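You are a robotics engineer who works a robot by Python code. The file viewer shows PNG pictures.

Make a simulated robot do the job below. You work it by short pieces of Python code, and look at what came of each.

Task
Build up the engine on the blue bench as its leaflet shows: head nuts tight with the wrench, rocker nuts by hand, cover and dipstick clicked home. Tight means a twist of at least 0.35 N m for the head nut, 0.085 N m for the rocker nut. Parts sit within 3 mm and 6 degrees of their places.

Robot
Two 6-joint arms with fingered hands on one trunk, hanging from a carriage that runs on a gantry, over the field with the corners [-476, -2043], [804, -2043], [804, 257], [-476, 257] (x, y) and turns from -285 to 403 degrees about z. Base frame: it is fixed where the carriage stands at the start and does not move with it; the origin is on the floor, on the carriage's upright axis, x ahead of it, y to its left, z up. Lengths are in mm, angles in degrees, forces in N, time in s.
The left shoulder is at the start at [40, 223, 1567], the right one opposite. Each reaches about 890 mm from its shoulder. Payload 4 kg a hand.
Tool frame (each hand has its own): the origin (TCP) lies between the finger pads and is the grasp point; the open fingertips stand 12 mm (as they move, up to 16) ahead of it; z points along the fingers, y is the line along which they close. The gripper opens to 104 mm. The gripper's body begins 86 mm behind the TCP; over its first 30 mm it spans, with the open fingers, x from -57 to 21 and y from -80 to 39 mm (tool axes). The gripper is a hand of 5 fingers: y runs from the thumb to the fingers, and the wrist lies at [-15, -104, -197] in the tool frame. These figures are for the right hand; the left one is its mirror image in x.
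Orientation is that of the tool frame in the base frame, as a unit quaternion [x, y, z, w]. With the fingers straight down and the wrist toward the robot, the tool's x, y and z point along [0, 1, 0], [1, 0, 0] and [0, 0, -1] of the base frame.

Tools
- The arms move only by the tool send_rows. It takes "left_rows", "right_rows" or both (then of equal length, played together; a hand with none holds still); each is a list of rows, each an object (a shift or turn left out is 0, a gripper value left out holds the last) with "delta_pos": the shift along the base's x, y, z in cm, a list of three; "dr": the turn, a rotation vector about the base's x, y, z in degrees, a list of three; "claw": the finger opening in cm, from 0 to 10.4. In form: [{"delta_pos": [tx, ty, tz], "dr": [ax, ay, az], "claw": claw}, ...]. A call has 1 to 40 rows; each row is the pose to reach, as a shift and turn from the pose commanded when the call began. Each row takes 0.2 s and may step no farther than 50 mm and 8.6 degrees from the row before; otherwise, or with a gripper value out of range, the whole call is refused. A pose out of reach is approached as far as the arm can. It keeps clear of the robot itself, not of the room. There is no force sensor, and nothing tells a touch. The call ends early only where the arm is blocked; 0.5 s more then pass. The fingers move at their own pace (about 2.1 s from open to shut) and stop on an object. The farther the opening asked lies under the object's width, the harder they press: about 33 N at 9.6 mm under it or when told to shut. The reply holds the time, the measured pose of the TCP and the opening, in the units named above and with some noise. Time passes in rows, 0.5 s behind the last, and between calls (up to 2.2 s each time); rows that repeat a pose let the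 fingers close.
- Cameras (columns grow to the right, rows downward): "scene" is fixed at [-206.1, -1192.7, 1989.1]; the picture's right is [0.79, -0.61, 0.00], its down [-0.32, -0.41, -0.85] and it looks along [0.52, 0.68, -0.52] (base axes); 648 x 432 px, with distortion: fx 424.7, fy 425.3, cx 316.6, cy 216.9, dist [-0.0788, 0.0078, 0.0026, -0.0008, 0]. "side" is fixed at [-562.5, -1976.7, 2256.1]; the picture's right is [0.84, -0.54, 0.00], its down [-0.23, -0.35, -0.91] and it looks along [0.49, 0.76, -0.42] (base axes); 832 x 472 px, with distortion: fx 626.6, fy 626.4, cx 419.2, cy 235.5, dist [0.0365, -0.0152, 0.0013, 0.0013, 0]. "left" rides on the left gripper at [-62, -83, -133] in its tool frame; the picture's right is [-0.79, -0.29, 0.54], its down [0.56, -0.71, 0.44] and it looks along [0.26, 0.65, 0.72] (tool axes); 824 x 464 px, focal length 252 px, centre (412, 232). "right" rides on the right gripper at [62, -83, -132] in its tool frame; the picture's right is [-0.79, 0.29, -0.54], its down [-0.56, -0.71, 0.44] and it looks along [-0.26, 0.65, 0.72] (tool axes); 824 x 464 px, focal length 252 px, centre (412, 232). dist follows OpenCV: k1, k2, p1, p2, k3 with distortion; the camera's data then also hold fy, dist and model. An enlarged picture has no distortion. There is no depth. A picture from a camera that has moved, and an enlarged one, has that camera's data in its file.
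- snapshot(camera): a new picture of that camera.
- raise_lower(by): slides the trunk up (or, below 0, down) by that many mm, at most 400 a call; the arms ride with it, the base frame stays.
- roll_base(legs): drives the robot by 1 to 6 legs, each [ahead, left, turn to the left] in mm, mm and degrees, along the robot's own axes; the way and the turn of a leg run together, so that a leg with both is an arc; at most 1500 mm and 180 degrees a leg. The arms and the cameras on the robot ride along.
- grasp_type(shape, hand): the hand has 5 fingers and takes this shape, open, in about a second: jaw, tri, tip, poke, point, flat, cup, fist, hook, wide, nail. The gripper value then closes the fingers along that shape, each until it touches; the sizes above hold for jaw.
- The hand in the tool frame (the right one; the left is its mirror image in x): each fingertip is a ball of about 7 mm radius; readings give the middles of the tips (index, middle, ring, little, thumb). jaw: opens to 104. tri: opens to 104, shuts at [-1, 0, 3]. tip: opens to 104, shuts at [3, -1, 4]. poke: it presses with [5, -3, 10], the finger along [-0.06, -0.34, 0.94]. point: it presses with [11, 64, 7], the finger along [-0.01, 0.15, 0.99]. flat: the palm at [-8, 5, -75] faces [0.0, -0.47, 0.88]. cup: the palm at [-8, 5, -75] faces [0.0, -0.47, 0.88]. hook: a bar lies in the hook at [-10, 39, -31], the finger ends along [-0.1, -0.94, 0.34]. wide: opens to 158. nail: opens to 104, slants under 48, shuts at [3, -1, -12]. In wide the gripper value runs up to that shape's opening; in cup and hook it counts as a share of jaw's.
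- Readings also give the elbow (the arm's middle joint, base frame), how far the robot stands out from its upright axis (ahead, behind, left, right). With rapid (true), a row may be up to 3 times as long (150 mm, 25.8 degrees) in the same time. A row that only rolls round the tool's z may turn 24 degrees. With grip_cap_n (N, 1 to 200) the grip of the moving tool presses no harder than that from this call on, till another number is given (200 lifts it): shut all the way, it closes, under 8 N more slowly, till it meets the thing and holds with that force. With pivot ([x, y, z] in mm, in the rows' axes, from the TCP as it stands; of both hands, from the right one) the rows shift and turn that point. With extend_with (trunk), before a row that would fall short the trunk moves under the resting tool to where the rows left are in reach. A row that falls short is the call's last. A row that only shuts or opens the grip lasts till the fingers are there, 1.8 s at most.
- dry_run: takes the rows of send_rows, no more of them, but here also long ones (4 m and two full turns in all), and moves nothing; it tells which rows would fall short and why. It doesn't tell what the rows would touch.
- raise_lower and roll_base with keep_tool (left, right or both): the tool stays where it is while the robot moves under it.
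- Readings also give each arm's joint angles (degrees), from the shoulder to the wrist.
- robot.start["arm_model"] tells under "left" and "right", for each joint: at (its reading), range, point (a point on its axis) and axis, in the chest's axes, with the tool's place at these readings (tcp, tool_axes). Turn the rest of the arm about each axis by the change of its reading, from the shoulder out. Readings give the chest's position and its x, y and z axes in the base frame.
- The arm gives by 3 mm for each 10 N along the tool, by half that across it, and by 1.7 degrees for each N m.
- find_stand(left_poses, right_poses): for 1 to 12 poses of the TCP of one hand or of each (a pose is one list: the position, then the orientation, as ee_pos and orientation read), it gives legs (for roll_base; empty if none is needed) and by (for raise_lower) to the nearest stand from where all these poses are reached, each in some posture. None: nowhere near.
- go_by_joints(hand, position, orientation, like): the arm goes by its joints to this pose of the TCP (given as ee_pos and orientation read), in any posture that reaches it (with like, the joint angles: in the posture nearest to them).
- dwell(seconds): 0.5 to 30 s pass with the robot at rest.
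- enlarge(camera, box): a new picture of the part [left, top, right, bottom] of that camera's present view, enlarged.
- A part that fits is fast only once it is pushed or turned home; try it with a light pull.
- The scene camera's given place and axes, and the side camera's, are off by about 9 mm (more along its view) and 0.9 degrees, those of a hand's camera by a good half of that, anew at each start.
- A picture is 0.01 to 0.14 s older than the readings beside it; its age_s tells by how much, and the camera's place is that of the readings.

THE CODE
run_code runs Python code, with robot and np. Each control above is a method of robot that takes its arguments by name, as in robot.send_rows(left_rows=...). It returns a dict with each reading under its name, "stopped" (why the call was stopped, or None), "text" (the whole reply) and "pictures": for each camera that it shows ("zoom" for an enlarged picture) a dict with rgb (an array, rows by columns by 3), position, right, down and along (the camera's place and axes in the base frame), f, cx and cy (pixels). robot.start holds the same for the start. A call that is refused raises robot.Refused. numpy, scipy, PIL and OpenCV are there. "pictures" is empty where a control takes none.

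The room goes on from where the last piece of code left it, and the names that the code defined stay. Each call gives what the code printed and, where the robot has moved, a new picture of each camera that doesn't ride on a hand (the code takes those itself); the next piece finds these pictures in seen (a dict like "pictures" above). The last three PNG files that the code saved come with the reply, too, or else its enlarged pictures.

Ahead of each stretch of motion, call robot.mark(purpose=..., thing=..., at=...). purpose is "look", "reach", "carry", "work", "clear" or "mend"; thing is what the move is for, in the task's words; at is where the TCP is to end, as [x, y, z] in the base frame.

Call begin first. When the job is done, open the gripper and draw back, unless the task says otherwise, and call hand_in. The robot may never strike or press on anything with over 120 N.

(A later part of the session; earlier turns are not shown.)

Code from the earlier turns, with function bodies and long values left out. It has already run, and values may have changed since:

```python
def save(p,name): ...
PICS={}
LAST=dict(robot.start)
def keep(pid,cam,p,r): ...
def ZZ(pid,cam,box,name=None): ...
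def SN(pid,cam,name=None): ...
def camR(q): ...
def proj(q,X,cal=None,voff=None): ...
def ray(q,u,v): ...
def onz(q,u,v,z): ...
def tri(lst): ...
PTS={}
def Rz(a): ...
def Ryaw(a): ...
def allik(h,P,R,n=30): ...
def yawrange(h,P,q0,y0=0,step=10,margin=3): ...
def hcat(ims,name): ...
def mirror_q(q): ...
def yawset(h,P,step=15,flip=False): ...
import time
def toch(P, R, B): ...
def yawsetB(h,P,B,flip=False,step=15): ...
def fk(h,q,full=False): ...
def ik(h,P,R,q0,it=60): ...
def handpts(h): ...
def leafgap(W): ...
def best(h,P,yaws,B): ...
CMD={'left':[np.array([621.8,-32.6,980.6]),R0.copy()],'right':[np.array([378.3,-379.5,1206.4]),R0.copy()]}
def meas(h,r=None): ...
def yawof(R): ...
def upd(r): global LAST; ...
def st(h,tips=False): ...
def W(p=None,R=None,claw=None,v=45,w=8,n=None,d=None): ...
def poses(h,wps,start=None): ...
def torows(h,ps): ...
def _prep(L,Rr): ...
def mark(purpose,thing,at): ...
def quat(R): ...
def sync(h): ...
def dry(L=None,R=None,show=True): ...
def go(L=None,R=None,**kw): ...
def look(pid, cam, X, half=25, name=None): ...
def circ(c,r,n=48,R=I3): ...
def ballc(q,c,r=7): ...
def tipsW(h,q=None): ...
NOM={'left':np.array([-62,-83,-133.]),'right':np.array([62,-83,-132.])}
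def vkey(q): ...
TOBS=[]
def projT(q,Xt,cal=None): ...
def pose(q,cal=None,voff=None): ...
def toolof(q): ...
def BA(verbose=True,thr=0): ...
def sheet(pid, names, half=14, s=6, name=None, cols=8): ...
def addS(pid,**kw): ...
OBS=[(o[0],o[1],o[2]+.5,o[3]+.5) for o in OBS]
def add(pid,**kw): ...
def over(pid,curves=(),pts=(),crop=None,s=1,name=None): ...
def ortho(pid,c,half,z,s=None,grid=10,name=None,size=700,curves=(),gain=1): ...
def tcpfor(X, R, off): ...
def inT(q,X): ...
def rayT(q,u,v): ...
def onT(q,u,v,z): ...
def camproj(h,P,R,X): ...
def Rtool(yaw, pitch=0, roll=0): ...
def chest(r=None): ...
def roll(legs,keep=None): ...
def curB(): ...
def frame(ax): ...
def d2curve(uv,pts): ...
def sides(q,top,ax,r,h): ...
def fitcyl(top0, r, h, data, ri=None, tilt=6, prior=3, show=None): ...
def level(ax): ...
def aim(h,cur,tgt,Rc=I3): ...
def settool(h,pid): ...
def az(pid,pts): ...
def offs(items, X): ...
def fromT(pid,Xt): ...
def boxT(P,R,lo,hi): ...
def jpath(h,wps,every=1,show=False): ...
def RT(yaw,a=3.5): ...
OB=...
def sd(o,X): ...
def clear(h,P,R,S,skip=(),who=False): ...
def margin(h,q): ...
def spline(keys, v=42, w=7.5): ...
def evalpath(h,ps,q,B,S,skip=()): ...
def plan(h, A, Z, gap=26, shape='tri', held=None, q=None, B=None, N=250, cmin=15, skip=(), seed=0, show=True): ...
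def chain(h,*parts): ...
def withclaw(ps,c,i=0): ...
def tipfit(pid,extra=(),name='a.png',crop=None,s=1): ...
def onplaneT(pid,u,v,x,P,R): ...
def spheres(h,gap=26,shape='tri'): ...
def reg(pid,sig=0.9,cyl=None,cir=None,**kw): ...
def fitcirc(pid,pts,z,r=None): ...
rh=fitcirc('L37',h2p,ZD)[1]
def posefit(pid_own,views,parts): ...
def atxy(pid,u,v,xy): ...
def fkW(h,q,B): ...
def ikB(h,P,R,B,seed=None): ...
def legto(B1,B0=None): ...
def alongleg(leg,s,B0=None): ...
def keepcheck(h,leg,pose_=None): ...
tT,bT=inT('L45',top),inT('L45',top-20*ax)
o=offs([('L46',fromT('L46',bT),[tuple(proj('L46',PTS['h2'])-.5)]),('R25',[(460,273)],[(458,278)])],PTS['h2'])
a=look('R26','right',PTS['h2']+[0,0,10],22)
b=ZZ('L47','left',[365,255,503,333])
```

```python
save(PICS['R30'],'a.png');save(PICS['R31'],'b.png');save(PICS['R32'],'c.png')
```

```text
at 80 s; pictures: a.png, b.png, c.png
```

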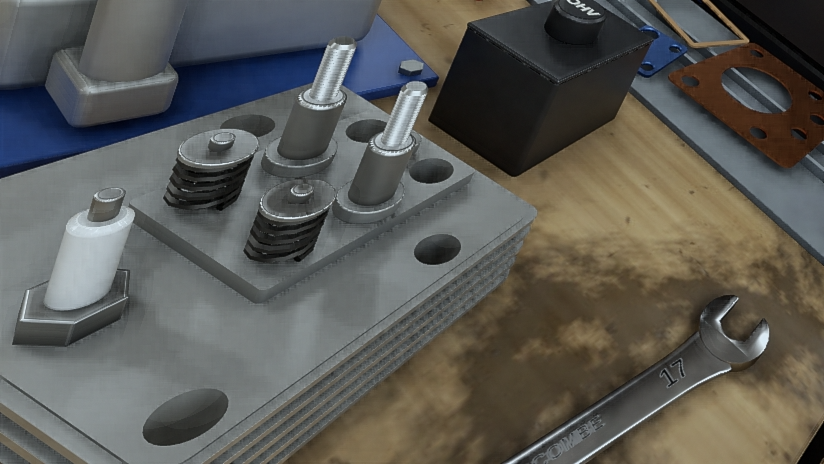

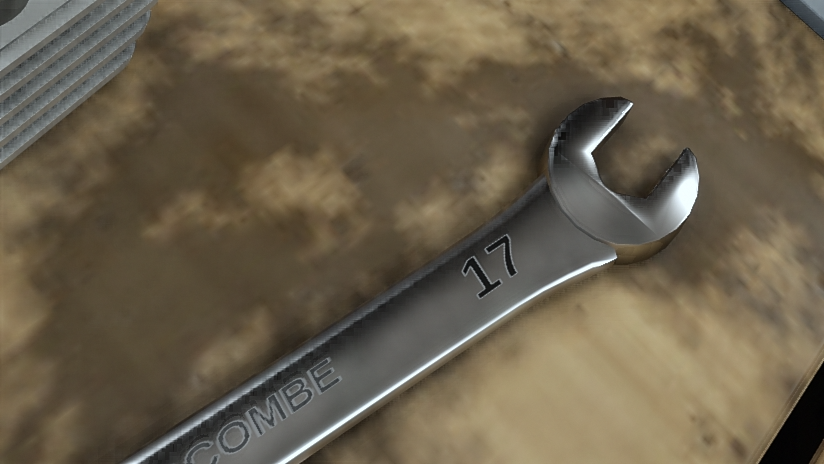

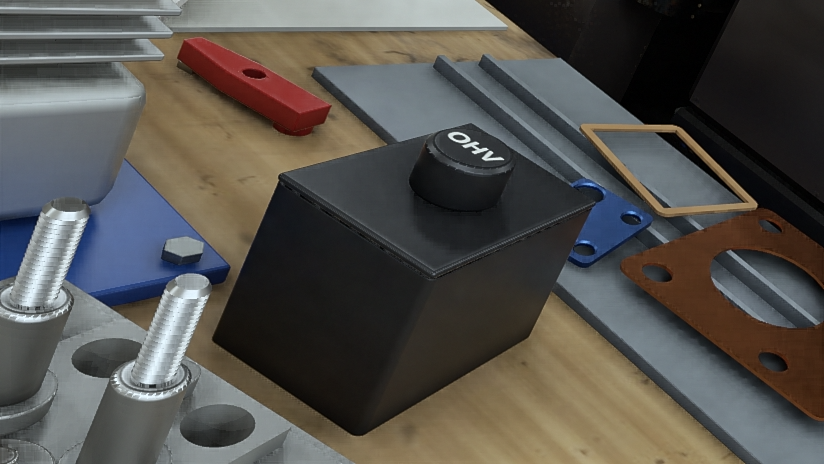

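```python
add('R29',g1=(266,235),g2=(401,178),g3=(520,264),g4=(404,340),g5=(487,342),g6=(526,313),gp2=(176,206),gp3=(235,168))
add('L49',g1=(324,262),g2=(163,253),g3=(224,132),g4=(386,122),g5=(345,88),g6=(288,93),gp1=(308,396),gp2=(324,337),gp3=(250,333),gp4=(234,389),knob=(463,245),cvFL=(607,373),cvFR=(641,178),cvBR=(389,205),cvBL=(344,370))
add('L50',rs1=(298,166),rs2=(295,87),vs1=(408,210),vs2=(400,130),plug=(580,122),hdFL=(586,340),hdBL=(286,339),hdFR=(537,103),prh1=(219,265),prh2=(221,198),bBR=(23,426),tube=(275,456))
add('R30',rs1=(343,42),rs2=(416,87),vs1=(222,137),vs2=(302,190),plug=(109,195),hdFR=(186,417),hdBR=(437,248),hdBL=(249,126),prh1=(367,130),prh2=(430,171),bBR=(411,64))
add('R32',K2=(254,73),knob=(474,148),bBR=(183,246),rs1=(67,206),rs2=(188,282),prh1=(109,358),prh2=(217,425),g1=(656,273),g4=(772,361),gp3=(631,217),gp2=(584,248),cvFL=(279,176),cvFR=(436,277),cvBR=(598,199),cvBL=(470,123))
add('R27',sC=(657,73)); add('L48',sC=(474,270),sB=(406,419),bFR=(665,325)); add('R28',sD=(52,132),sB=(117,124))
add('R2',gp1=(597,144))
OBS=[o for o in OBS if o[1] not in('cbC','cbA')]
BA(['sA','sB','sC','sD','h1','g1','g2','g3','g4','g5','g6','gp1','gp2','gp3','gp4','rs1','rs2','vs1','vs2','plug','hdFL','hdFR','hdBL','hdBR','prh1','prh2','cvFL','cvFR','cvBR','cvBL','knob','tube','K2'],thr=2)
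hcat([ortho('L49',(810,-580),110,PTS['g1'][2],grid=20),ortho('R29',(810,-580),110,PTS['g1'][2],grid=20)],'a.png')
hcat([ortho('L50',(520,-600),80,PTS['hdFL'][2],grid=10),ortho('R28',(560,-720),120,827,grid=20)],'b.png');
```

```text
scene [ -0.03   3.73 -18.67] [ 0.24 -0.06  0.33]
side [ 0.58  5.05 -4.82] [-0.55 -0.02 -0.13]
left [1.15 0.29 9.61] [ 0.59 -0.2  -0.08]
right [-1.92  1.49  1.38] [-0.44  0.13  0.06]
K2 [ 696.45 -384.84  834.47] []
cvBL [ 694.76 -508.97  887.52] []
cvBR [ 708.   -570.53  889.  ] []
cvFL [ 614.27 -525.75  886.52] []
cvFR [ 627.76 -588.26  886.96] []
g1 [ 770.41 -572.72  835.93] []
g2 [ 865.77 -565.24  836.14] []
g3 [ 871.29 -636.82  835.71] []
g4 [ 775.45 -644.22  836.22] []
g5 [ 808.22 -662.84  836.27] []
g6 [ 841.99 -660.32  836.28] []
gp1 [ 751.66 -516.65  829.35] []
gp2 [ 754.96 -541.45  831.88] []
gp3 [ 788.38 -534.26  837.19] []
gp4 [ 783.88 -508.89  835.16] []
h1 [ 594.06 -381.19  934.53] []
hdBL [ 528.16 -546.68  864.85] []
hdBR [ 550.42 -639.35  864.39] []
hdFL [ 458.   -563.29  864.42] []
hdFR [ 480.15 -656.33  864.54] []
knob [ 660.7  -548.49  906.44] [('S2', 2.5), ('S3', 2.4), ('L49', 2.2)]
plug [ 472.12 -609.02  909.89] []
prh1 [ 555.15 -571.53  870.63] []
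prh2 [ 563.33 -604.54  870.59] []
rs1 [ 529.99 -577.94  928.25] []
rs2 [ 537.81 -610.72  928.46] [('C2', 2.6)]
sA [ 501.73 -350.18  995.95] []
sB [ 573.09 -350.01  996.01] []
sC [ 573.35 -445.86  996.31] []
sD [ 501.38 -445.67  996.13] []
tube [ 514.14 -483.48  920.53] [('S2', 2.1)]
vs1 [ 503.13 -583.75  898.21] [('C4', 3.7)]
vs2 [ 511.01 -616.94  897.9 ] [('C4', 3.6)]
at 80 s; pictures: a.png, b.png
```

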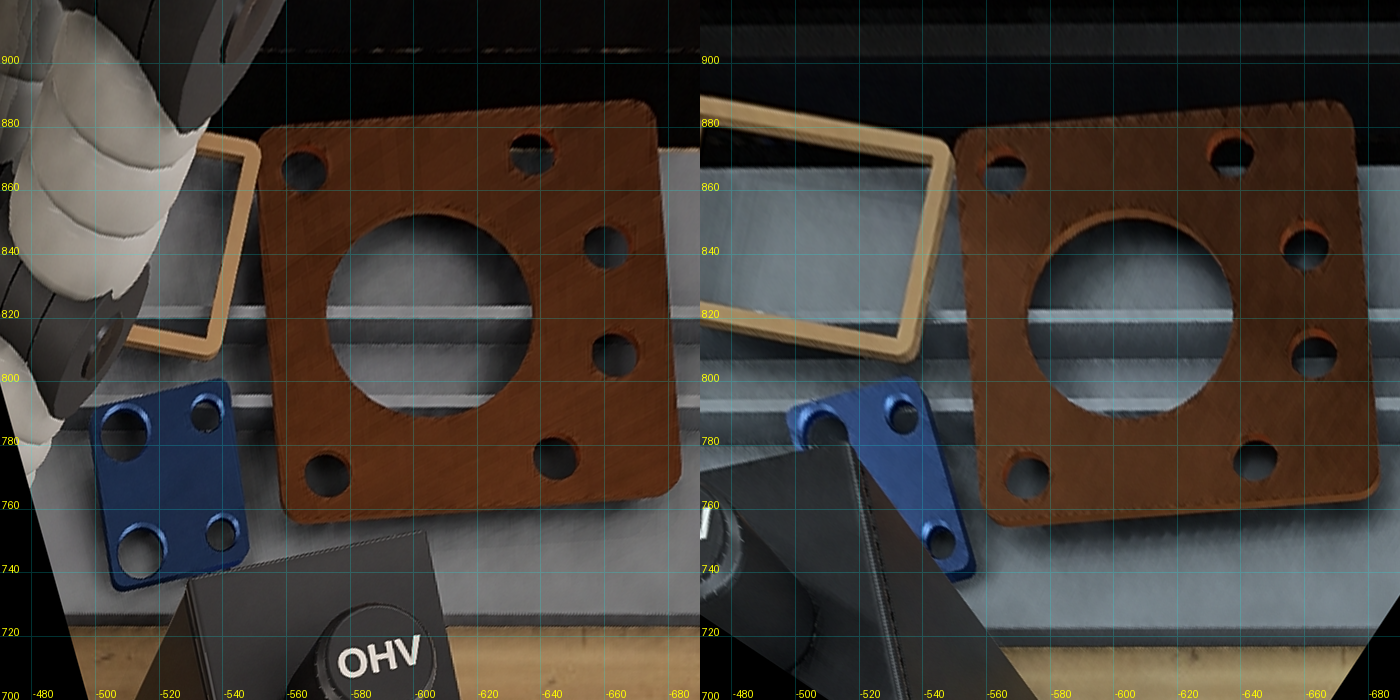

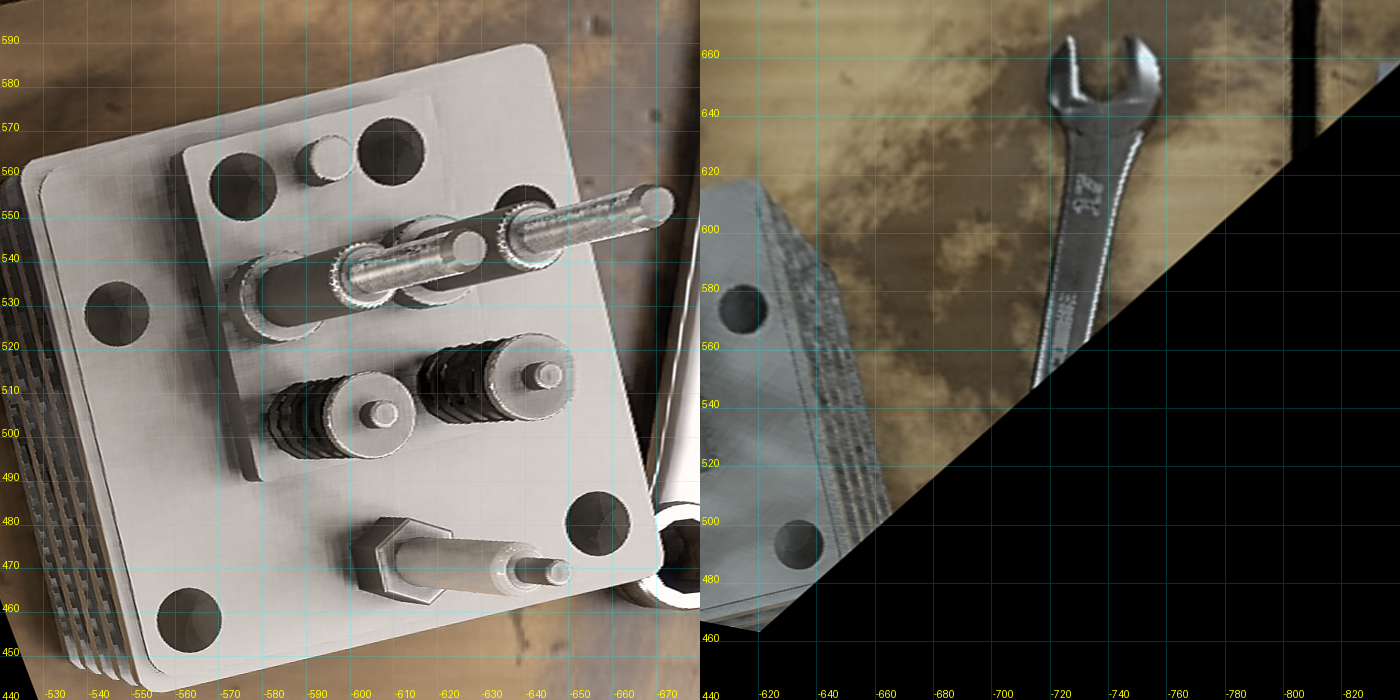

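```python
ZZ('R33','right',[290,130,440,330],'a.png'); ZZ('C14','scene',[400,215,520,330],'b.png'); ZZ('S9','side',[505,255,615,360],'c.png');
```

```text
at 80 s; pictures: a.png, b.png, c.png
```

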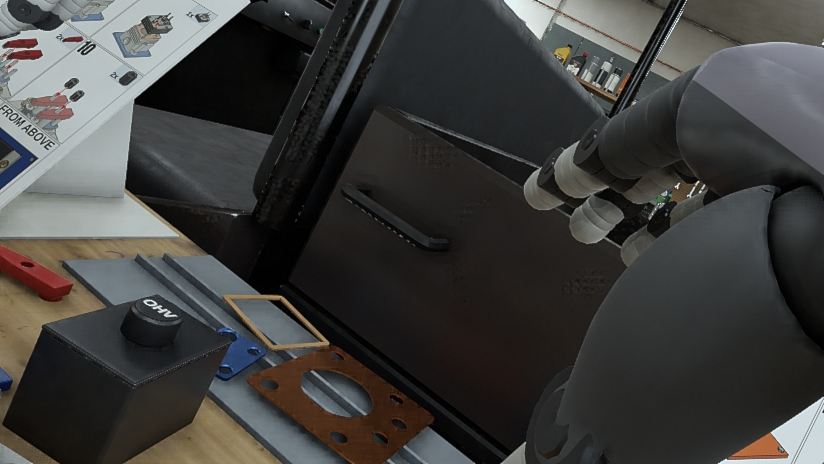

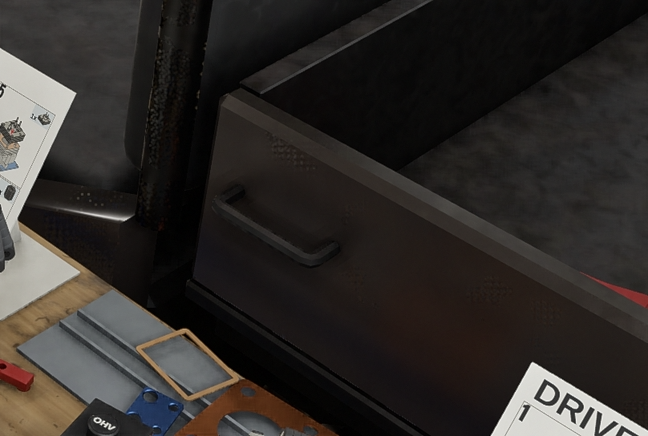

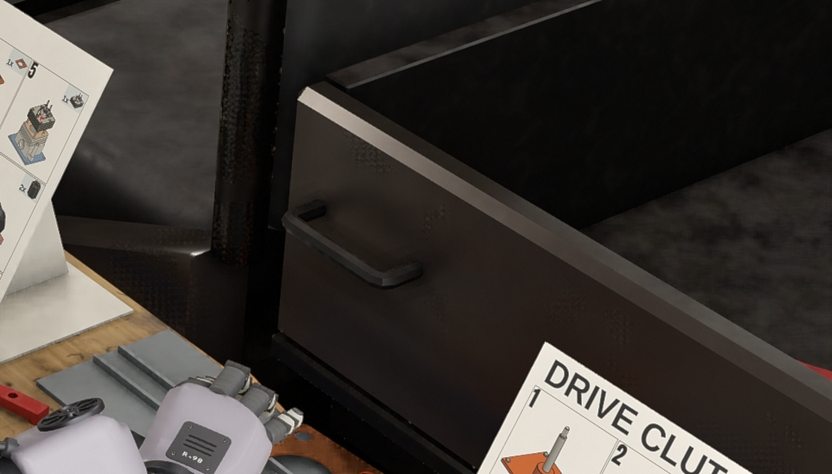

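```python
print('bed corner',tri([('R33',376,108),('C14',222,103),('S9',298,99)]),'handle',tri([('R33',436,247),('C14',310,262),('S9',385,282)]),tri([('R33',345,193),('C14',217,205),('S9',286,222)]),'low',tri([('R33',286,283),('C14',190,280),('S9',278,332)]),'post',tri([('R33',268,222),('C14',157,226),('S9',230,258)]))
print('leaflet2',tri([('C14',531,362),('S9',546,342)]))
PG=np.array([867.8,-601.3,838.5])
for B in([280,-250,0,1470],[260,-270,5,1450],[240,-290,10,1450],[280,-230,0,1490],[230,-330,18,1460]):
    print(B,'pick',ikB('right',PG,Ryaw(4),B),'place',ikB('right',np.array([537,-350,1015.]),Ryaw(90),B),ikB('right',np.array([537,-350,942.]),Ryaw(90),B),
      'head',ikB('right',np.array([518,-597,895.]),Ryaw(103),B),ikB('right',np.array([551,-398,1085.]),Ryaw(90),B))
```

```text
bed corner [ 992.76 -393.83 1042.76] handle [ 948.86 -559.99  956.73] [ 957.02 -431.37  946.78] low [ 998.65 -387.72  792.63] post [ 973.64 -345.63  857.17]
leaflet2 [ 842.58 -822.28 1084.52]
[280, -250, 0, 1470] pick (np.float64(24.7), array([ 26.,   9.,   0.,  44.,  20., -35., -18.])) place (-99, None) (np.float64(-5.5), array([ -18.,  -18.,    0.,  120.,   20., -104.,  -91.])) head (np.float64(24.2), array([-20.,  36.,   0., 105.,  71., -86., -98.])) (-99, None)
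[260, -270, 5, 1450] pick (np.float64(27.9), array([ 22.,  12.,   0.,  53.,  17., -39., -10.])) place (-99, None) (np.float64(-5.6), array([ -17.,  -19.,    0.,  123.,   20., -104.,  -86.])) head (np.float64(20.0), array([-26.,  42.,   0., 111.,  75., -79., -91.])) (-99, None)
[240, -290, 10, 1450] pick (np.float64(28.1), array([ 20.,  14.,   0.,  54.,  16., -38.,  -4.])) place (-99, None) (np.float64(-3.5), array([ -17.,  -17.,    0.,  123.,   22., -101.,  -80.])) head (np.float64(18.1), array([-29.,  45.,   0., 112.,  77., -72., -88.])) (-99, None)
[280, -230, 0, 1490] pick (np.float64(14.2), array([ 33.,  10.,   0.,  29.,  28., -28., -28.])) place (np.float64(-3.5), array([ -17.,  -17.,    0.,  130.,   23., -113.,  -86.])) (np.float64(0.7), array([ -18.,  -12.,    0.,  117.,   26., -100.,  -89.])) head (np.float64(24.3), array([ -18.,   36.,    0.,   98.,   71.,  -86., -103.])) (-99, None)
[230, -330, 18, 1460] pick (np.float64(26.5), array([ 13.,  18.,   0.,  59.,  13., -36.,   7.])) place (np.float64(-8.6), array([ -16.,  -22.,    0.,  134.,   16., -109.,  -73.])) (np.float64(-3.0), array([-19., -16.,   0., 123.,  21., -95., -75.])) head (np.float64(17.2), array([-38.,  46.,   0., 115.,  76., -61., -83.])) (-99, None)
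at 80 s; pictures: none, as the robot has not moved
```

```python
OB['truck']=('b',(1480,-1000,760),(487,610,285),0); OB['handle']=('c',(955,-430,950),(950,-560,955),12); OB['post']=('c',(990,-350,800),(990,-350,2000),25)
OB['leaflet2']=('l',(695,-1300,-822,823,1086),)
TQ=[((537,-350,1020),90),((537,-350,942),90),((518,-597,895),103),((518,-597,1000),103),((551,-398,1090),90),((551,-398,1010),90)]
res=[]
for x in(100,140,180):
  for y in(-120,-170,-220):
    for hd in(-10,0,10,20):
      for z in(1490,1540):
        B=[x,y,hd,z]; ms=[ikB('right',np.array(P,float),Ryaw(yw),B)[0] for P,yw in TQ]; res.append((min(ms),B,[float(m) for m in ms]))
res.sort(key=lambda r:-r[0])
for r in res[:10]: print(r)
for B in([290,-300,0,1490],[290,-330,5,1490],[260,-330,10,1490],[280,-400,10,1490],[250,-400,20,1490]): print(B,ikB('right',PG,Ryaw(4),B),ikB('right',PG+[-50,0,170],Ryaw(20),B))
```

```text
(np.float64(16.0), [100, -170, 10, 1540], [18.4, 26.1, 16.0, 17.7, 17.4, 21.8])
(np.float64(14.2), [140, -170, 10, 1540], [19.7, 26.0, 24.2, 14.2, 22.3, 24.3])
(np.float64(13.6), [140, -220, 10, 1540], [15.4, 17.8, 26.3, 16.8, 13.6, 19.9])
(np.float64(13.2), [180, -220, 10, 1540], [15.7, 17.0, 24.7, 13.2, 14.3, 21.5])
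(np.float64(12.6), [100, -170, 10, 1490], [14.0, 21.2, 20.2, 12.6, 16.1, 18.7])
(np.float64(11.6), [100, -120, 10, 1490], [19.8, 23.9, 18.5, 11.6, 16.5, 23.2])
(np.float64(11.6), [100, -220, 10, 1540], [15.5, 18.9, 24.6, 20.1, 11.6, 19.0])
(np.float64(11.1), [180, -120, 0, 1540], [11.7, 20.3, 19.0, 12.5, 11.1, 15.3])
(np.float64(10.2), [180, -170, 10, 1540], [21.7, 26.2, 22.4, 10.2, 15.8, 27.7])
(np.float64(9.2), [140, -220, 10, 1490], [9.2, 18.7, 22.3, 10.3, 11.1, 15.7])
[290, -300, 0, 1490] (np.float64(20.4), array([ 24.,   4.,   0.,  44.,  12., -31., -12.])) (np.float64(25.8), array([  9.,  11.,   0.,  97.,  23., -71., -19.]))
[290, -330, 5, 1490] (np.float64(20.6), array([ 18.,   5.,   0.,  52.,   8., -33.,  -4.])) (np.float64(27.2), array([  4.,  14.,   0., 102.,  22., -69., -12.]))
[260, -330, 10, 1490] (np.float64(21.2), array([ 19.,   9.,   0.,  48.,  10., -31.,  -1.])) (np.float64(33.9), array([  3.,  20.,   0., 100.,  25., -66.,  -7.]))
[280, -400, 10, 1490] (np.float64(17.2), array([ 15.,   2.,   0.,  55.,  -3., -33.,   8.])) (np.float64(21.0), array([  3.,   8.,   0., 104.,  13., -70.,  -8.]))
[250, -400, 20, 1490] (np.float64(22.7), array([ 11.,  11.,   0.,  57.,   1., -33.,  17.])) (np.float64(32.5), array([ -4.,  23.,   0., 106.,  19., -64.,   7.]))
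at 80 s; pictures: none, as the robot has not moved
```

```python
BP=[270,-360,10,1490]; BQ=[130,-190,10,1540]
ENG=np.array([[x,y,z] for x in(495,600) for y in(-345,-450) for z in(935,1050)],float)
S=spheres('left',21); out=[]; t0=time.time()
for cx in(380,440,500):
  for cy in(40,-20,-80):
    for cz in(1090,1150):
      for yaw in(-10,-30,-50,-70):
        for pitch in(0,20,40):
          for roll_ in(-25,0,25):
            R=Rtool(yaw,pitch,roll_); P=np.array([cx,cy,cz])-R@NOM['left']
            uv,d=camproj('left',P,R,ENG)
            if uv[:,0].min()<440 or uv[:,0].max()>815 or uv[:,1].min()<8 or uv[:,1].max()>455: continue
            X=P+S[:,:3]@R.T
            if (X[:,1]-S[:,3]).min()<-215 or clear('left',P,R,S)<50: continue
            m1,q1=ikB('left',P,R,BQ)
            if m1<5: continue
            m2,q2=ikB('left',P,R,BP); m3,q3=ikB('left',P,R,curB())
            out.append((round(d.mean()),float(m1),float(m2),float(m3),(cx,cy,cz),yaw,pitch,roll_,P.round(0),q1,uv.mean(0).round(0)))
out.sort(key=lambda r:r[0]-8*min(r[1],r[2],r[3],10)); print(len(out),time.time()-t0)
for o in out[:14]: print(o)
```

```text
59 4.01402735710144
(266, 7.5, 27.8, 13.6, (500, -20, 1090), -50, 40, 0, array([ 643.,  -94., 1041.]), array([  8.,  -7.,   0.,  83.,  67., -61., -80.]), array([671., 111.]))
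(274, 7.8, 24.0, 10.5, (500, -20, 1150), -30, 40, -25, array([ 637.,  -99., 1091.]), array([  7.,  -6.,   0.,  90.,  69., -62., -57.]), array([706., 249.]))
(269, 7.0, 30.9, 15.9, (500, -20, 1090), -30, 20, -25, array([611., -84., 980.]), array([ 10.,  -7.,   0.,  76.,  52., -63., -52.]), array([667., 114.]))
(308, 15.2, 16.1, 9.6, (500, 40, 1150), -50, 40, 0, array([ 643.,  -34., 1101.]), array([  9.,   1.,   0.,  94.,  70., -65., -69.]), array([694., 140.]))
(274, 5.2, 22.1, 7.6, (500, -20, 1150), -50, 40, 0, array([ 643.,  -94., 1101.]), array([  7.,  -9.,   0.,  95.,  60., -65., -70.]), array([697., 160.]))
(313, 9.2, 23.5, 11.9, (440, -20, 1090), -30, 40, -25, array([ 577.,  -99., 1031.]), array([ -1.,  -4.,   0.,  89.,  76., -60., -67.]), array([623., 203.]))
(315, 6.6, 22.2, 8.6, (440, -20, 1090), -50, 40, 0, array([ 583.,  -94., 1041.]), array([ -2.,  -6.,   0.,  95.,  67., -62., -79.]), array([602., 144.]))
(312, 5.7, 26.4, 11.7, (440, -20, 1090), -30, 20, -25, array([551., -84., 980.]), array([ -0.,  -7.,   0.,  89.,  52., -65., -51.]), array([596., 120.]))
(349, 16.3, 15.9, 10.6, (440, 40, 1090), -50, 40, 0, array([ 583.,  -34., 1041.]), array([ -0.,   3.,   0.,  94.,  76., -62., -79.]), array([609., 128.]))
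(346, 6.9, 31.1, 16.3, (500, -20, 1090), -70, 40, 0, array([ 609., -139., 1041.]), array([ 14.,  -8.,   0.,  76.,  69., -78., -87.]), array([541., 182.]))
(355, 7.3, 27.9, 13.4, (500, -20, 1150), -50, 40, -25, array([ 601., -141., 1091.]), array([ 13.,  -8.,   0.,  83.,  72., -80., -63.]), array([561., 259.]))
(356, 18.0, 10.5, 7.1, (440, 40, 1150), -30, 40, -25, array([ 577.,  -39., 1091.]), array([ -1.,   5.,   0., 100.,  79., -62., -55.]), array([642., 232.]))
(355, 6.4, 21.2, 7.5, (380, -20, 1090), -30, 20, -25, array([491., -84., 980.]), array([-10.,  -7.,   0.,  99.,  53., -66., -51.]), array([544., 125.]))
(352, 15.6, 12.5, 5.7, (440, 40, 1090), -70, 40, 25, array([ 588.,  -38., 1071.]), array([ -2.,   3.,   0., 100.,  77., -62., -95.]), array([589., 104.]))
at 80 s; pictures: none, as the robot has not moved
```

```python
RL=Rtool(-45,40,-5); PL=np.array([470,5,1105.])-RL@NOM['left']; print(PL,[ikB('left',PL,RL,B) for B in(curB(),BP,BQ)],camproj('left',PL,RL,ENG)[0].round(0).tolist())
PR=np.array([665,-715,1030.]); RR=Rtool(4,5,0)
leg=legto(BP); print(leg)
psl=plan('left',tuple(CMD['left']),(PL,RL),gap=21,cmin=25)
psr=spline([tuple(CMD['right']),(PR,RR)]); psr=withclaw(psr,50)
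print(evalpath('right',psr,np.array(LAST['right_joint angles']),curB(),spheres('right',100,'jaw')))
dry(psl,psr)
def keepcheck(h,leg,pose_=None,q=None):
    P,R=pose_ or CMD[h]; q=ikB(h,P,R,curB())[1] if q is None else q; o=[]
    for s in np.linspace(0,1,11):
        q,e=ik(h,*toch(P,R,alongleg(leg,s)),q); o.append(round(margin(h,q)) if e<.5 else 'X')
    print(h,o,q.round(0))
keepcheck('left',leg,(PL,RL)); keepcheck('right',leg,(PR,RR))
```

```text
[ 613.11  -67.16 1052.72] [(np.float64(10.6), array([   7.,   56.,    0.,   45.,  142.,  -73., -101.])), (np.float64(21.0), array([-17.,  41.,   0., 109., 113., -47., -77.])), (np.float64(10.7), array([  3.,  -3.,   0.,  91.,  70., -61., -73.]))] [[736.0, 189.0], [690.0, 78.0], [731.0, 150.0], [694.0, 59.0], [607.0, 217.0], [566.0, 139.0], [622.0, 183.0], [588.0, 115.0]]
[191.78838488550335, 178.54367060502497, 21.098684038262288]
plan rows 12 margin 10.6 clear 27.2 (want 25.0) step 22 q [   7.   56.    0.   45.  142.  -73. -101.] via [[40.0, 3.0, 0.0, 81.0], [67.0, -6.0, 14.0, -0.0]]
(np.float64(-50.20707016837825), 0, 99, array([ 15.85, -20.73,   0.  ,  86.18,  -3.07, -57.63, -19.96]))
dry(12): right hand would fall short: row 4, 5, 6, 7, 8, 9, 10, 11, 12 (row 4: the arm would meet the robot's body; short by 22.0 mm and 8.0 degrees; no clear posture reaches the last pose from here; it does with the tool turned by [15.0, 1.0, 1.0] degrees about the base axes; with extend_with the robot looks for a place from which the rows are in reach)
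left [11, 10, 10, 10, 10, 11, 12, 14, 16, 18, 21] [-17.  41.   0. 109. 113. -47. -77.]
Traceback (most recent call last):
  File "code90", line 14, in <module>
    keepcheck('left',leg,(PL,RL)); keepcheck('right',leg,(PR,RR))
                                   ~~~~~~~~~^^^^^^^^^^^^^^^^^^^^^
  File "code90", line 12, in keepcheck
    q,e=ik(h,*toch(P,R,alongleg(leg,s)),q); o.append(round(margin(h,q)) if e<.5 else 'X')
        ~~^^^^^^^^^^^^^^^^^^^^^^^^^^^^^^^^
  File "code17", line 26, in ik
    q[JI]+=dq; q=np.clip(q,rg[:,0],rg[:,1])
    ~^^^^
IndexError: too many indices for array: array is 0-dimensional, but 1 were indexed
at 80 s; pictures: scene, side
```

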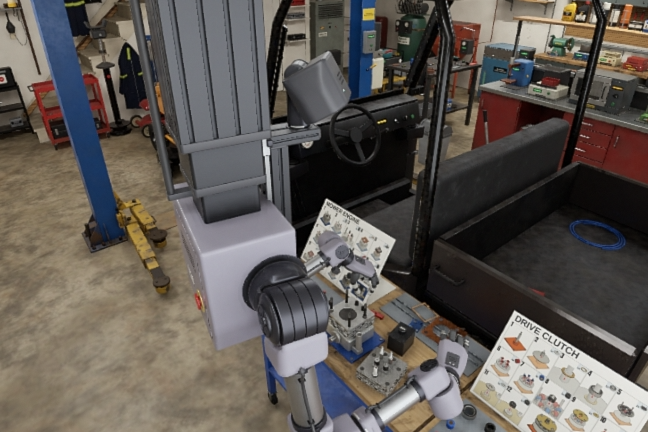

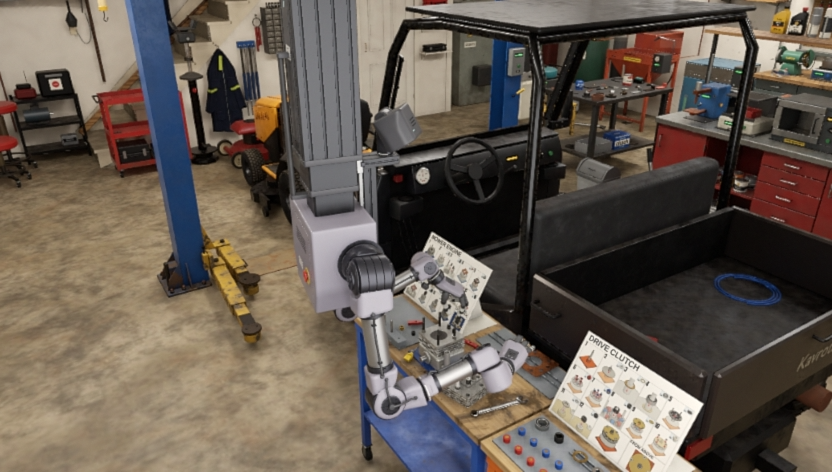

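```python
S=spheres('right',104,'jaw'); p0,Rr=toch(*CMD['right'],curB())
for s in np.linspace(0,1,6):
    B=alongleg(leg,s); P=Rz(B[2])@p0+[B[0],B[1],B[3]]; print(round(s,1),P.round(0),clear('right',P,Rz(B[2])@Rr,S,who=True))
mark('look','head gasket and engine',PL)
go(psl)
mark('reach','head gasket',PG)
roll([[x*.5 for x in leg]],keep='left')
roll([legto(BP)],keep='both')
for h in('left','right'): sync(h)
SN('L51','left','a.png'); SN('R34','right','b.png');
```

```text
0.0 [ 549. -775. 1058.] (np.float64(175.8), 'headtop')
0.2 [ 609. -710. 1058.] (np.float64(136.6), 'headtop')
0.4 [ 664. -641. 1058.] (np.float64(118.7), 'headtop')
0.6 [ 714. -569. 1058.] (np.float64(102.3), 'cover')
0.8 [ 758. -492. 1058.] (np.float64(104.2), 'cover')
1.0 [ 796. -413. 1058.] (np.float64(42.9), 'leaflet')
left t 83.3 pos [ 611.8  -68.4 1049.1] yaw -45.2 err [-1.31 -1.24 -3.62] [-0.01 -0.19 -0.11] gap 21.6 q [6, 56, 0, 45, 142, -73, -102]
left t 86.5 pos [ 611.4  -70.3 1050. ] yaw -45.2 err [-1.71 -3.14 -2.72] [ 0.12 -0.21  0.04] gap 21.6 q [-12, 55, 0, 84, 142, -51, -96]
right t 86.5 pos [ 688.4 -607.6 1057.6] yaw 34.4 err [ 0.94 -2.88 -0.3 ] [-0.01 -0.02 -0.18] gap 103.7 q [-3, 10, 0, 106, 69, -48, -51]
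chest [ 180.2 -455.5 1490.2] -0.63
left t 89.2 pos [ 609.5  -70.5 1049.7] yaw -44.8 err [-3.61 -3.34 -3.02] [ 0.23 -0.16  0.39] gap 21.6 q [-17, 47, 0, 103, 124, -45, -85]
right t 89.2 pos [ 687.4 -605.3 1058.4] yaw 34.7 err [-0.06 -0.58  0.5 ] [ 0.03 -0.13  0.07] gap 103.7 q [-24, 40, 0, 116, 102, -21, -61]
chest [ 241.7 -392.9 1490.2] 6.5
at 89 s; pictures: scene, side, a.png, b.png
```

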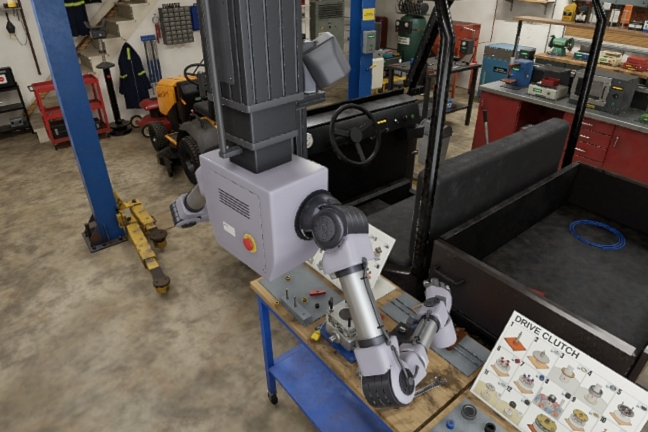

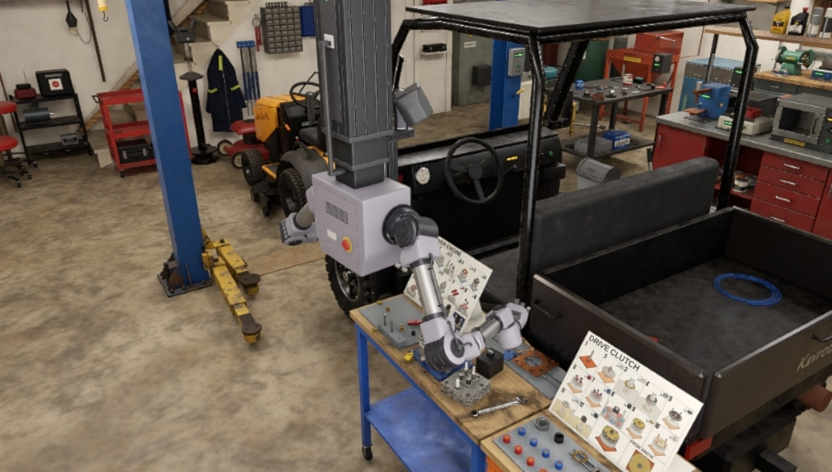

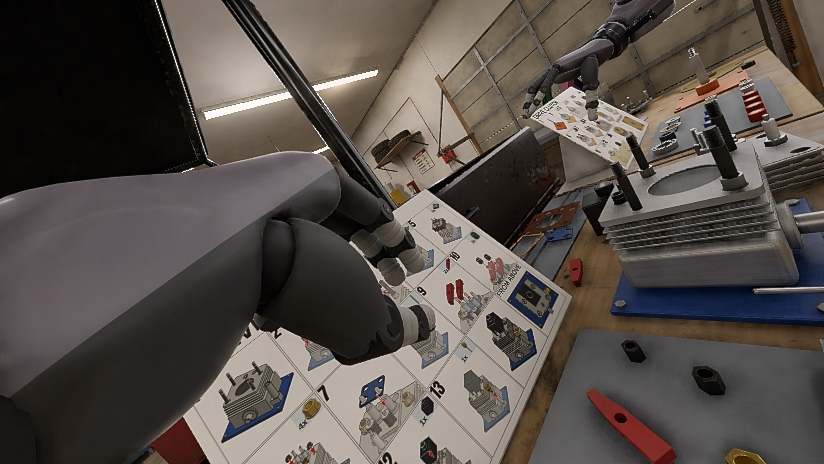

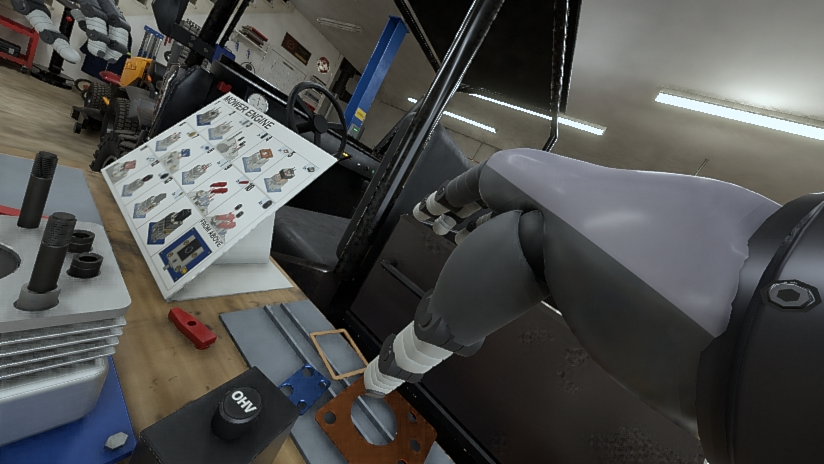

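```python
print([l for l in LAST['text'].split('\n') if not l.startswith(('left_','right_'))], LAST['right_elbow'],LAST['left_elbow'])
def armspheres(h,q,B):
    p,R,pts,axs=fk(h,q,True); e=pts[3]; w=pts[5]; sh=pts[1]
    X=np.array([sh*.4+e*.6,e,e*.6+pts[4]*.4,pts[4],pts[4]*.5+w*.5,w]); r=np.array([60,85,75,60,45,65.])
    return X@Rz(B[2]).T+[B[0],B[1],B[3]],r
def evalpath(h,ps,q,B,S,skip=()):
    m=99;st_=0;AX=[]
    for p,R,_ in ps:
        q2,e=ik(h,*toch(p,R,B),q,12)
        if e>0.5: return -50-e/10,0,99,q
        st_=max(st_,np.abs(q2-q).max()); q=q2; m=min(m,margin(h,q)); a,r=armspheres(h,q,B); AX.append(a)
    X=np.concatenate([np.array([p+S[:,:3]@R.T for p,R,_ in ps]),np.array(AX)],1); rr=np.r_[S[:,3],r]
    c=min((sd(o,X)-rr).min() for k,o in OB.items() if k not in skip)
    return m,c,st_,q
print(ikB('right',PG,Ryaw(4),curB()))
ps=plan('right',tuple(CMD['right']),(PG+[0,0,60],Ryaw(4.2)),gap=50,shape='jaw',cmin=25)
dry(R=chain('right',ps,[W(PG)]))
```

```text
['t: 89.2', 'trunk travel left (down, up): [-663.0, 137.0]', 'robot x, y, heading: [243.4, -390.6, 6.5]', 'stands out: [488.0, 104.0, 548.0, 523.0]', 'chest position: [241.7, -392.9, 1490.2]', 'chest axes: [[0.9936, 0.1132, 0.0001], [-0.1132, 0.9936, 0.0], [-0.0001, 0.0, 1.0]]', 'cut short: leg 1'] [251.3, -839.7, 1238.7] [190.1, 76.4, 1257.2]
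(np.float64(15.2), array([ 29.,   0.,   0.,  33.,  -3., -25.,   5.]))
plan rows 8 margin 16.6 clear 29.7 (want 25.0) step 21 q [ 22.   0.   0.  57.  -2. -42.   3.] via [[17.0, -7.0, 2.0, 14.0], [12.0, -2.0, 15.0, 0.0]]
dry(10): every row is in reach
at 89 s; pictures: scene, side
```

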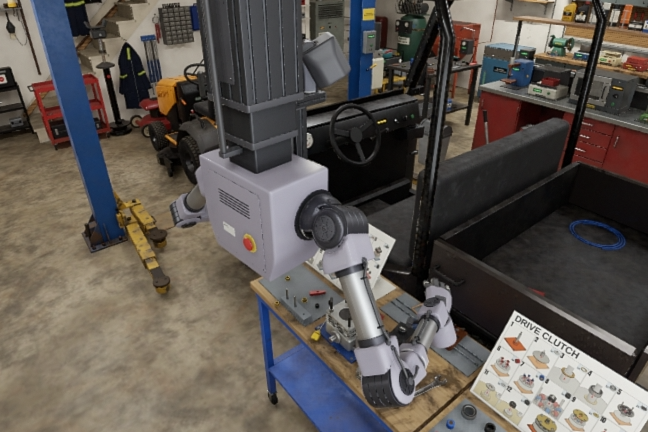

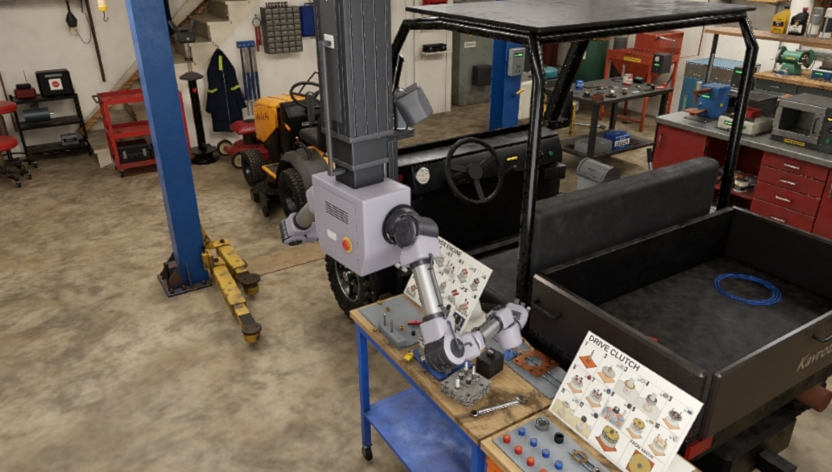

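```python
mark('reach','head gasket',PG)
go(R=chain('right',withclaw(ps,44),[W(PG+[0,0,22],v=20)])); st('right',True)
q=ZZ('R35','right',[320,225,470,335]); tipfit('R35',name='a.png')
q=ZZ('R36','right',[220,220,520,464]); over('R36',pts=[PTS[n] for n in('g1','g2','g3','g4','g5','g6','gp1','gp2','gp3','gp4')],name='b.png')
look('L52','left',PG,60,'c.png');
```

```text
right t 91.8 pos [ 867.2 -603.6  862.5] yaw 4.5 err [-0.6 -2.3  2. ] [ 0.01 -0.16  0.26] gap 42.9 q [25, 0, 0, 45, -2, -33, 3]
right t 91.8 pos [ 867.2 -603.6  862.5] yaw 4.5 err [-0.6 -2.3  2. ] [ 0.01 -0.16  0.26] gap 42.9 q [25, 0, 0, 45, -2, -33, 3]
   tips [[8.3, 29.5, 4.4], [-10.0, 29.2, 3.4], [-28.2, 28.8, 0.2], [-48.8, 30.5, -12.8], [-0.4, -29.9, 4.1]]
at 92 s; pictures: scene, side, a.png, b.png, c.png
```

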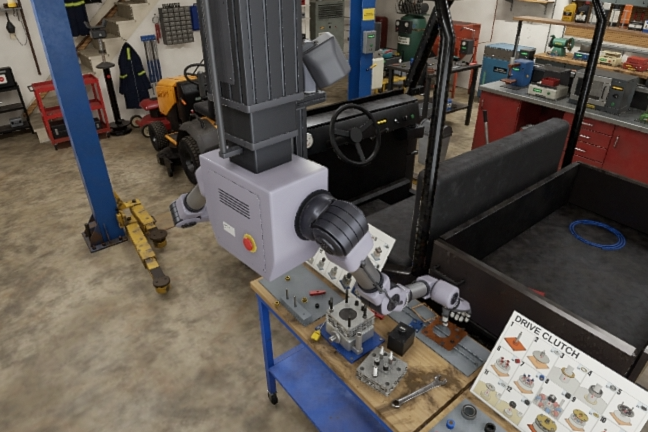

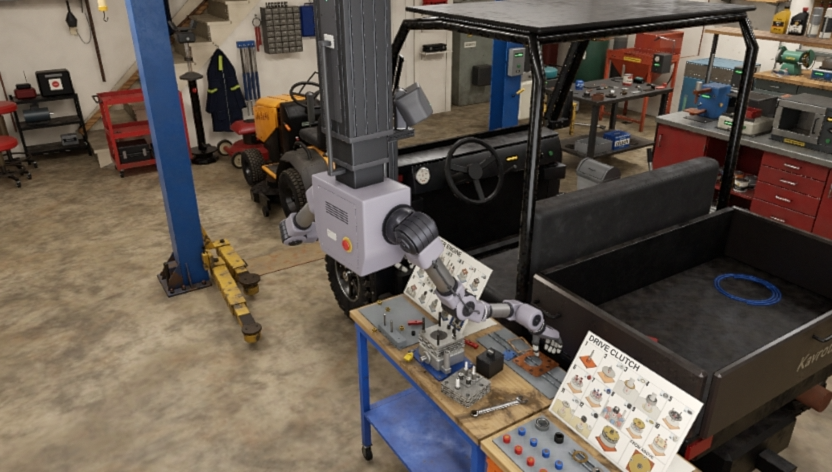

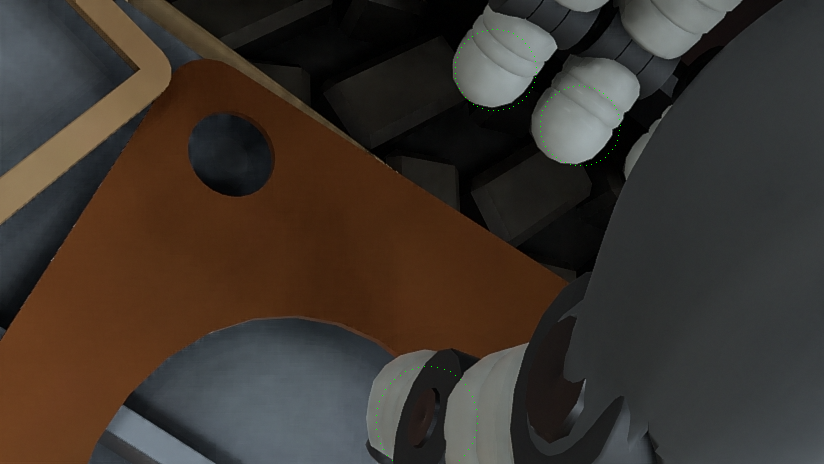

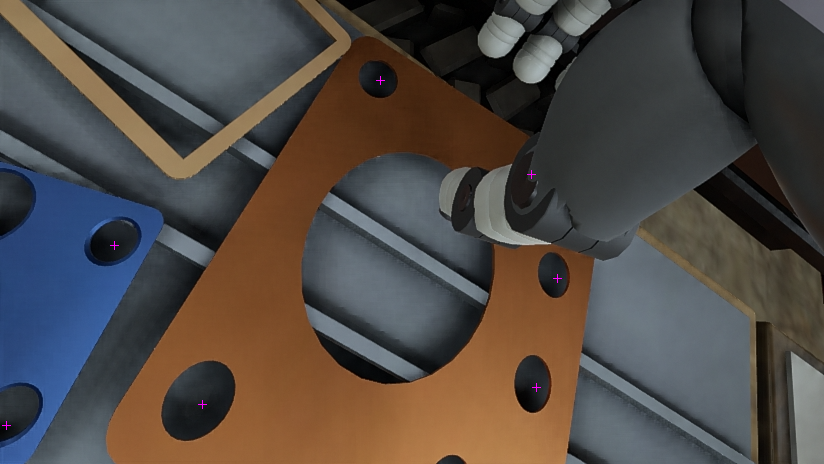

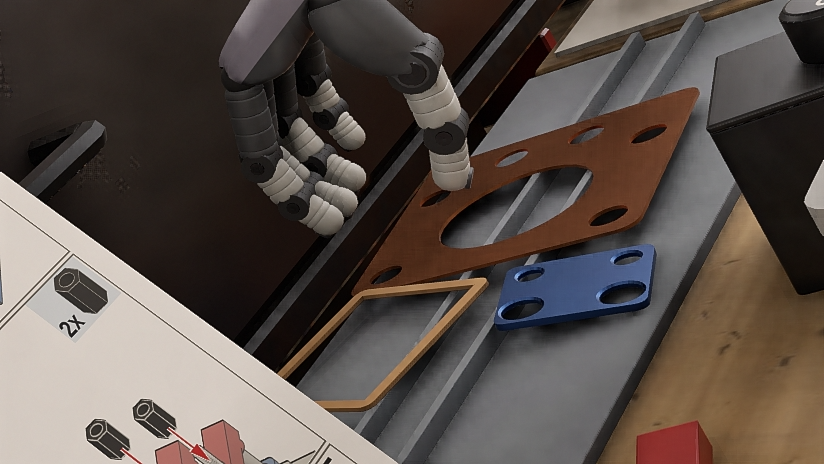

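```python
add('R36',g1=(198,400),g5=(532,383),g6=(554,275),gp3=(112,241)); add('R35',g2=(231,153))
add('L52',g1=(609,215),g2=(385,275),g3=(436,199),g4=(648,134),g5=(587,134),g6=(513,158),gp1=(622,294),gp2=(627,257),gp3=(529,274),gp4=(521,309))
tp=np.array(LAST['right_fingertips']); TOBS+= [('R35',tp[0]*.5+np.array([8.7,29.3,4])*.5,494,66,4),('R35',tp[1]*.5+np.array([-9.7,29.3,3.8])*.5,573,122,4)]
BA(['g1','g2','g3','g4','g5','g6','gp1','gp2','gp3','gp4','sA','sC'],thr=2)
P,R=toolof('R35'); print(P,CMD['right'][0],yawof(R))
zg=np.mean([PTS['g%d'%i][2] for i in range(1,7)])
print('bore',fitcirc('R36',[(302,262),(400,152),(495,262),(400,384),(330,190),(335,355),(465,345)],zg),'hole',fitcirc('R35',[(188,150),(228,111),(274,155),(236,196)],zg))
print('edge',[onz('R35',u,v,zg) for u,v in((260,80),(400,174),(560,278))])
q=PICS['L52']; over('L52',[ballc(q,t) for t in tipsW('right',PICS['R35'])],crop=(200,60,600,330),s=3,name='a.png');
```

```text
scene [  0.33   4.41 -19.71] [ 0.27 -0.07  0.34]
side [ 1.1   6.25 -6.48] [-0.51 -0.03 -0.12]
left [1.25 0.15 9.42] [ 0.56 -0.23 -0.06]
right [-1.31  2.05  1.1 ] [-0.41  0.11  0.09]
g1 [ 770.44 -572.76  835.78] []
g2 [ 866.19 -565.33  835.85] []
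g3 [ 871.59 -636.9   835.32] []
g4 [ 776.02 -644.24  835.67] []
g5 [ 808.47 -662.92  835.81] []
g6 [ 842.22 -660.5   835.81] []
gp1 [ 750.92 -516.38  829.94] []
gp2 [ 755.48 -541.38  831.57] []
gp3 [ 788.59 -534.26  836.93] []
gp4 [ 783.67 -508.99  835.41] []
sA [ 501.65 -350.29  995.96] []
sC [ 573.38 -446.03  996.26] []
[ 867.58 -602.26  862.7 ] [ 867.8 -601.3  860.5] 4.468646445568642
bore (array([ 821.59, -605.2 ,  835.71]), np.float64(32.76592657405193), array([ 0.2 , -0.17,  0.09,  0.4 ,  0.13, -0.49, -0.17])) hole (array([ 866.39, -565.5 ,  835.71]), np.float64(7.378307868041897), array([ 0., -0.,  0., -0.]))
edge [array([ 880.94, -562.36,  835.71]), array([ 882.57, -592.44,  835.71]), array([ 885.22, -629.74,  835.71])]
at 92 s; pictures: a.png
```

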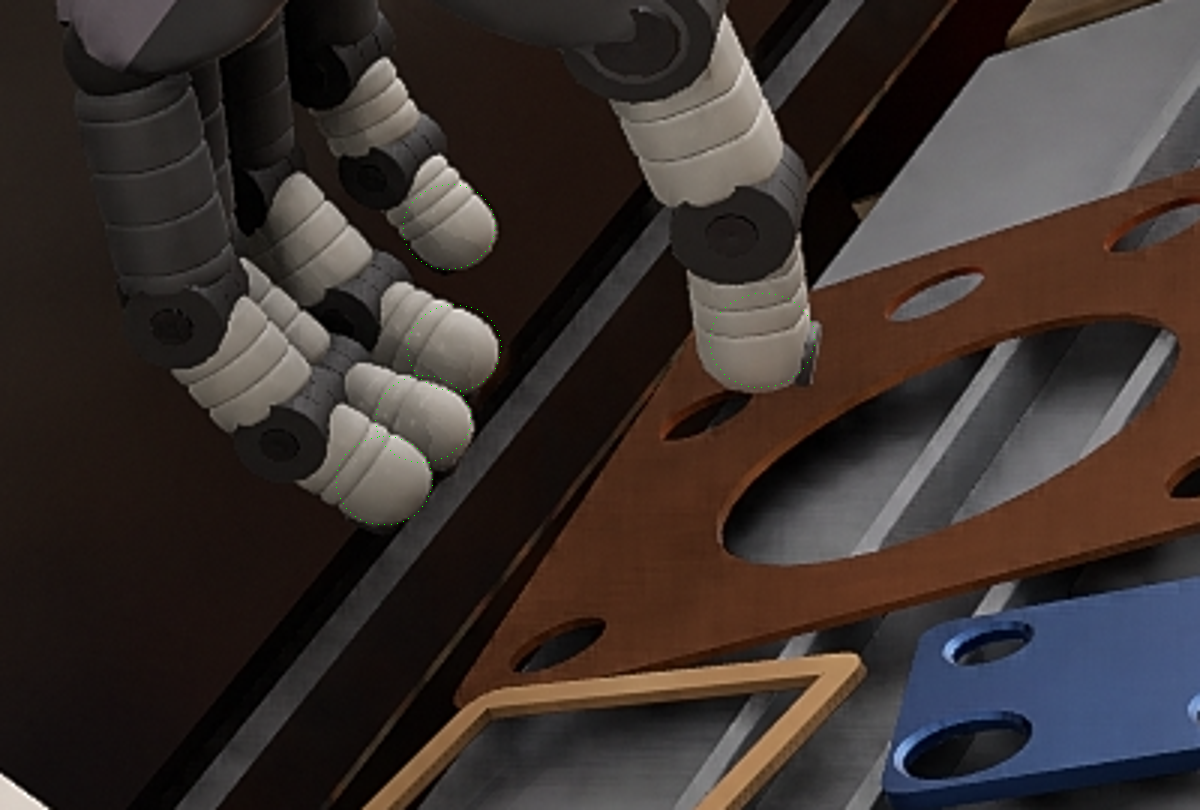

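```python
settool('right','R35'); CMD['right'][1]=Ryaw(4.45)
g=np.array([868.4,-601.4,838.3])
go(R=[W(g+[0,0,10],Ryaw(4.3),n=1),W(g,n=2),W(n=1),W(claw=20,n=1)],cap=22); st('right',True)
a=look('L53','left',PG,40)
mark('carry','head gasket',(537,-350,942))
go(R=[W(d=(0,0,8),n=2),W(d=(0,0,14),n=2)]); st('right',True)
b=look('L54','left',PG,40); hcat([a['rgb'],b['rgb']],'a.png'); ZZ('R37','right',[220,220,520,464],'b.png');
```

```text
right t 94.2 pos [ 869.5 -600.6  838.3] yaw 4.5 err [1.1 0.8 0. ] [-0.16 -0.17  0.16] gap 22.4 q [30, 0, 0, 32, -3, -24, 4]
right t 94.2 pos [ 869.5 -600.6  838.3] yaw 4.5 err [1.1 0.8 0. ] [-0.16 -0.17  0.16] gap 22.4 q [30, 0, 0, 32, -3, -24, 4]
   tips [[7.3, 17.7, 3.4], [-9.9, 17.8, 4.3], [-27.5, 16.0, 0.0], [-46.5, 14.2, -12.5], [0.2, -19.0, 2.5]]
right t 95.4 pos [ 867.5 -600.1  860.5] yaw 4.5 err [-0.9  1.3  0.2] [ 0.01 -0.16  0.16] gap 19.2 q [25, 0, 0, 44, -2, -32, 4]
right t 95.4 pos [ 867.5 -600.1  860.5] yaw 4.5 err [-0.9  1.3  0.2] [ 0.01 -0.16  0.16] gap 19.2 q [25, 0, 0, 44, -2, -32, 4]
   tips [[7.6, 16.9, 3.5], [-10.1, 16.8, 3.7], [-26.4, 16.8, 0.5], [-47.0, 18.0, -11.4], [0.6, -18.4, 3.5]]
at 96 s; pictures: scene, side, a.png, b.png
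```

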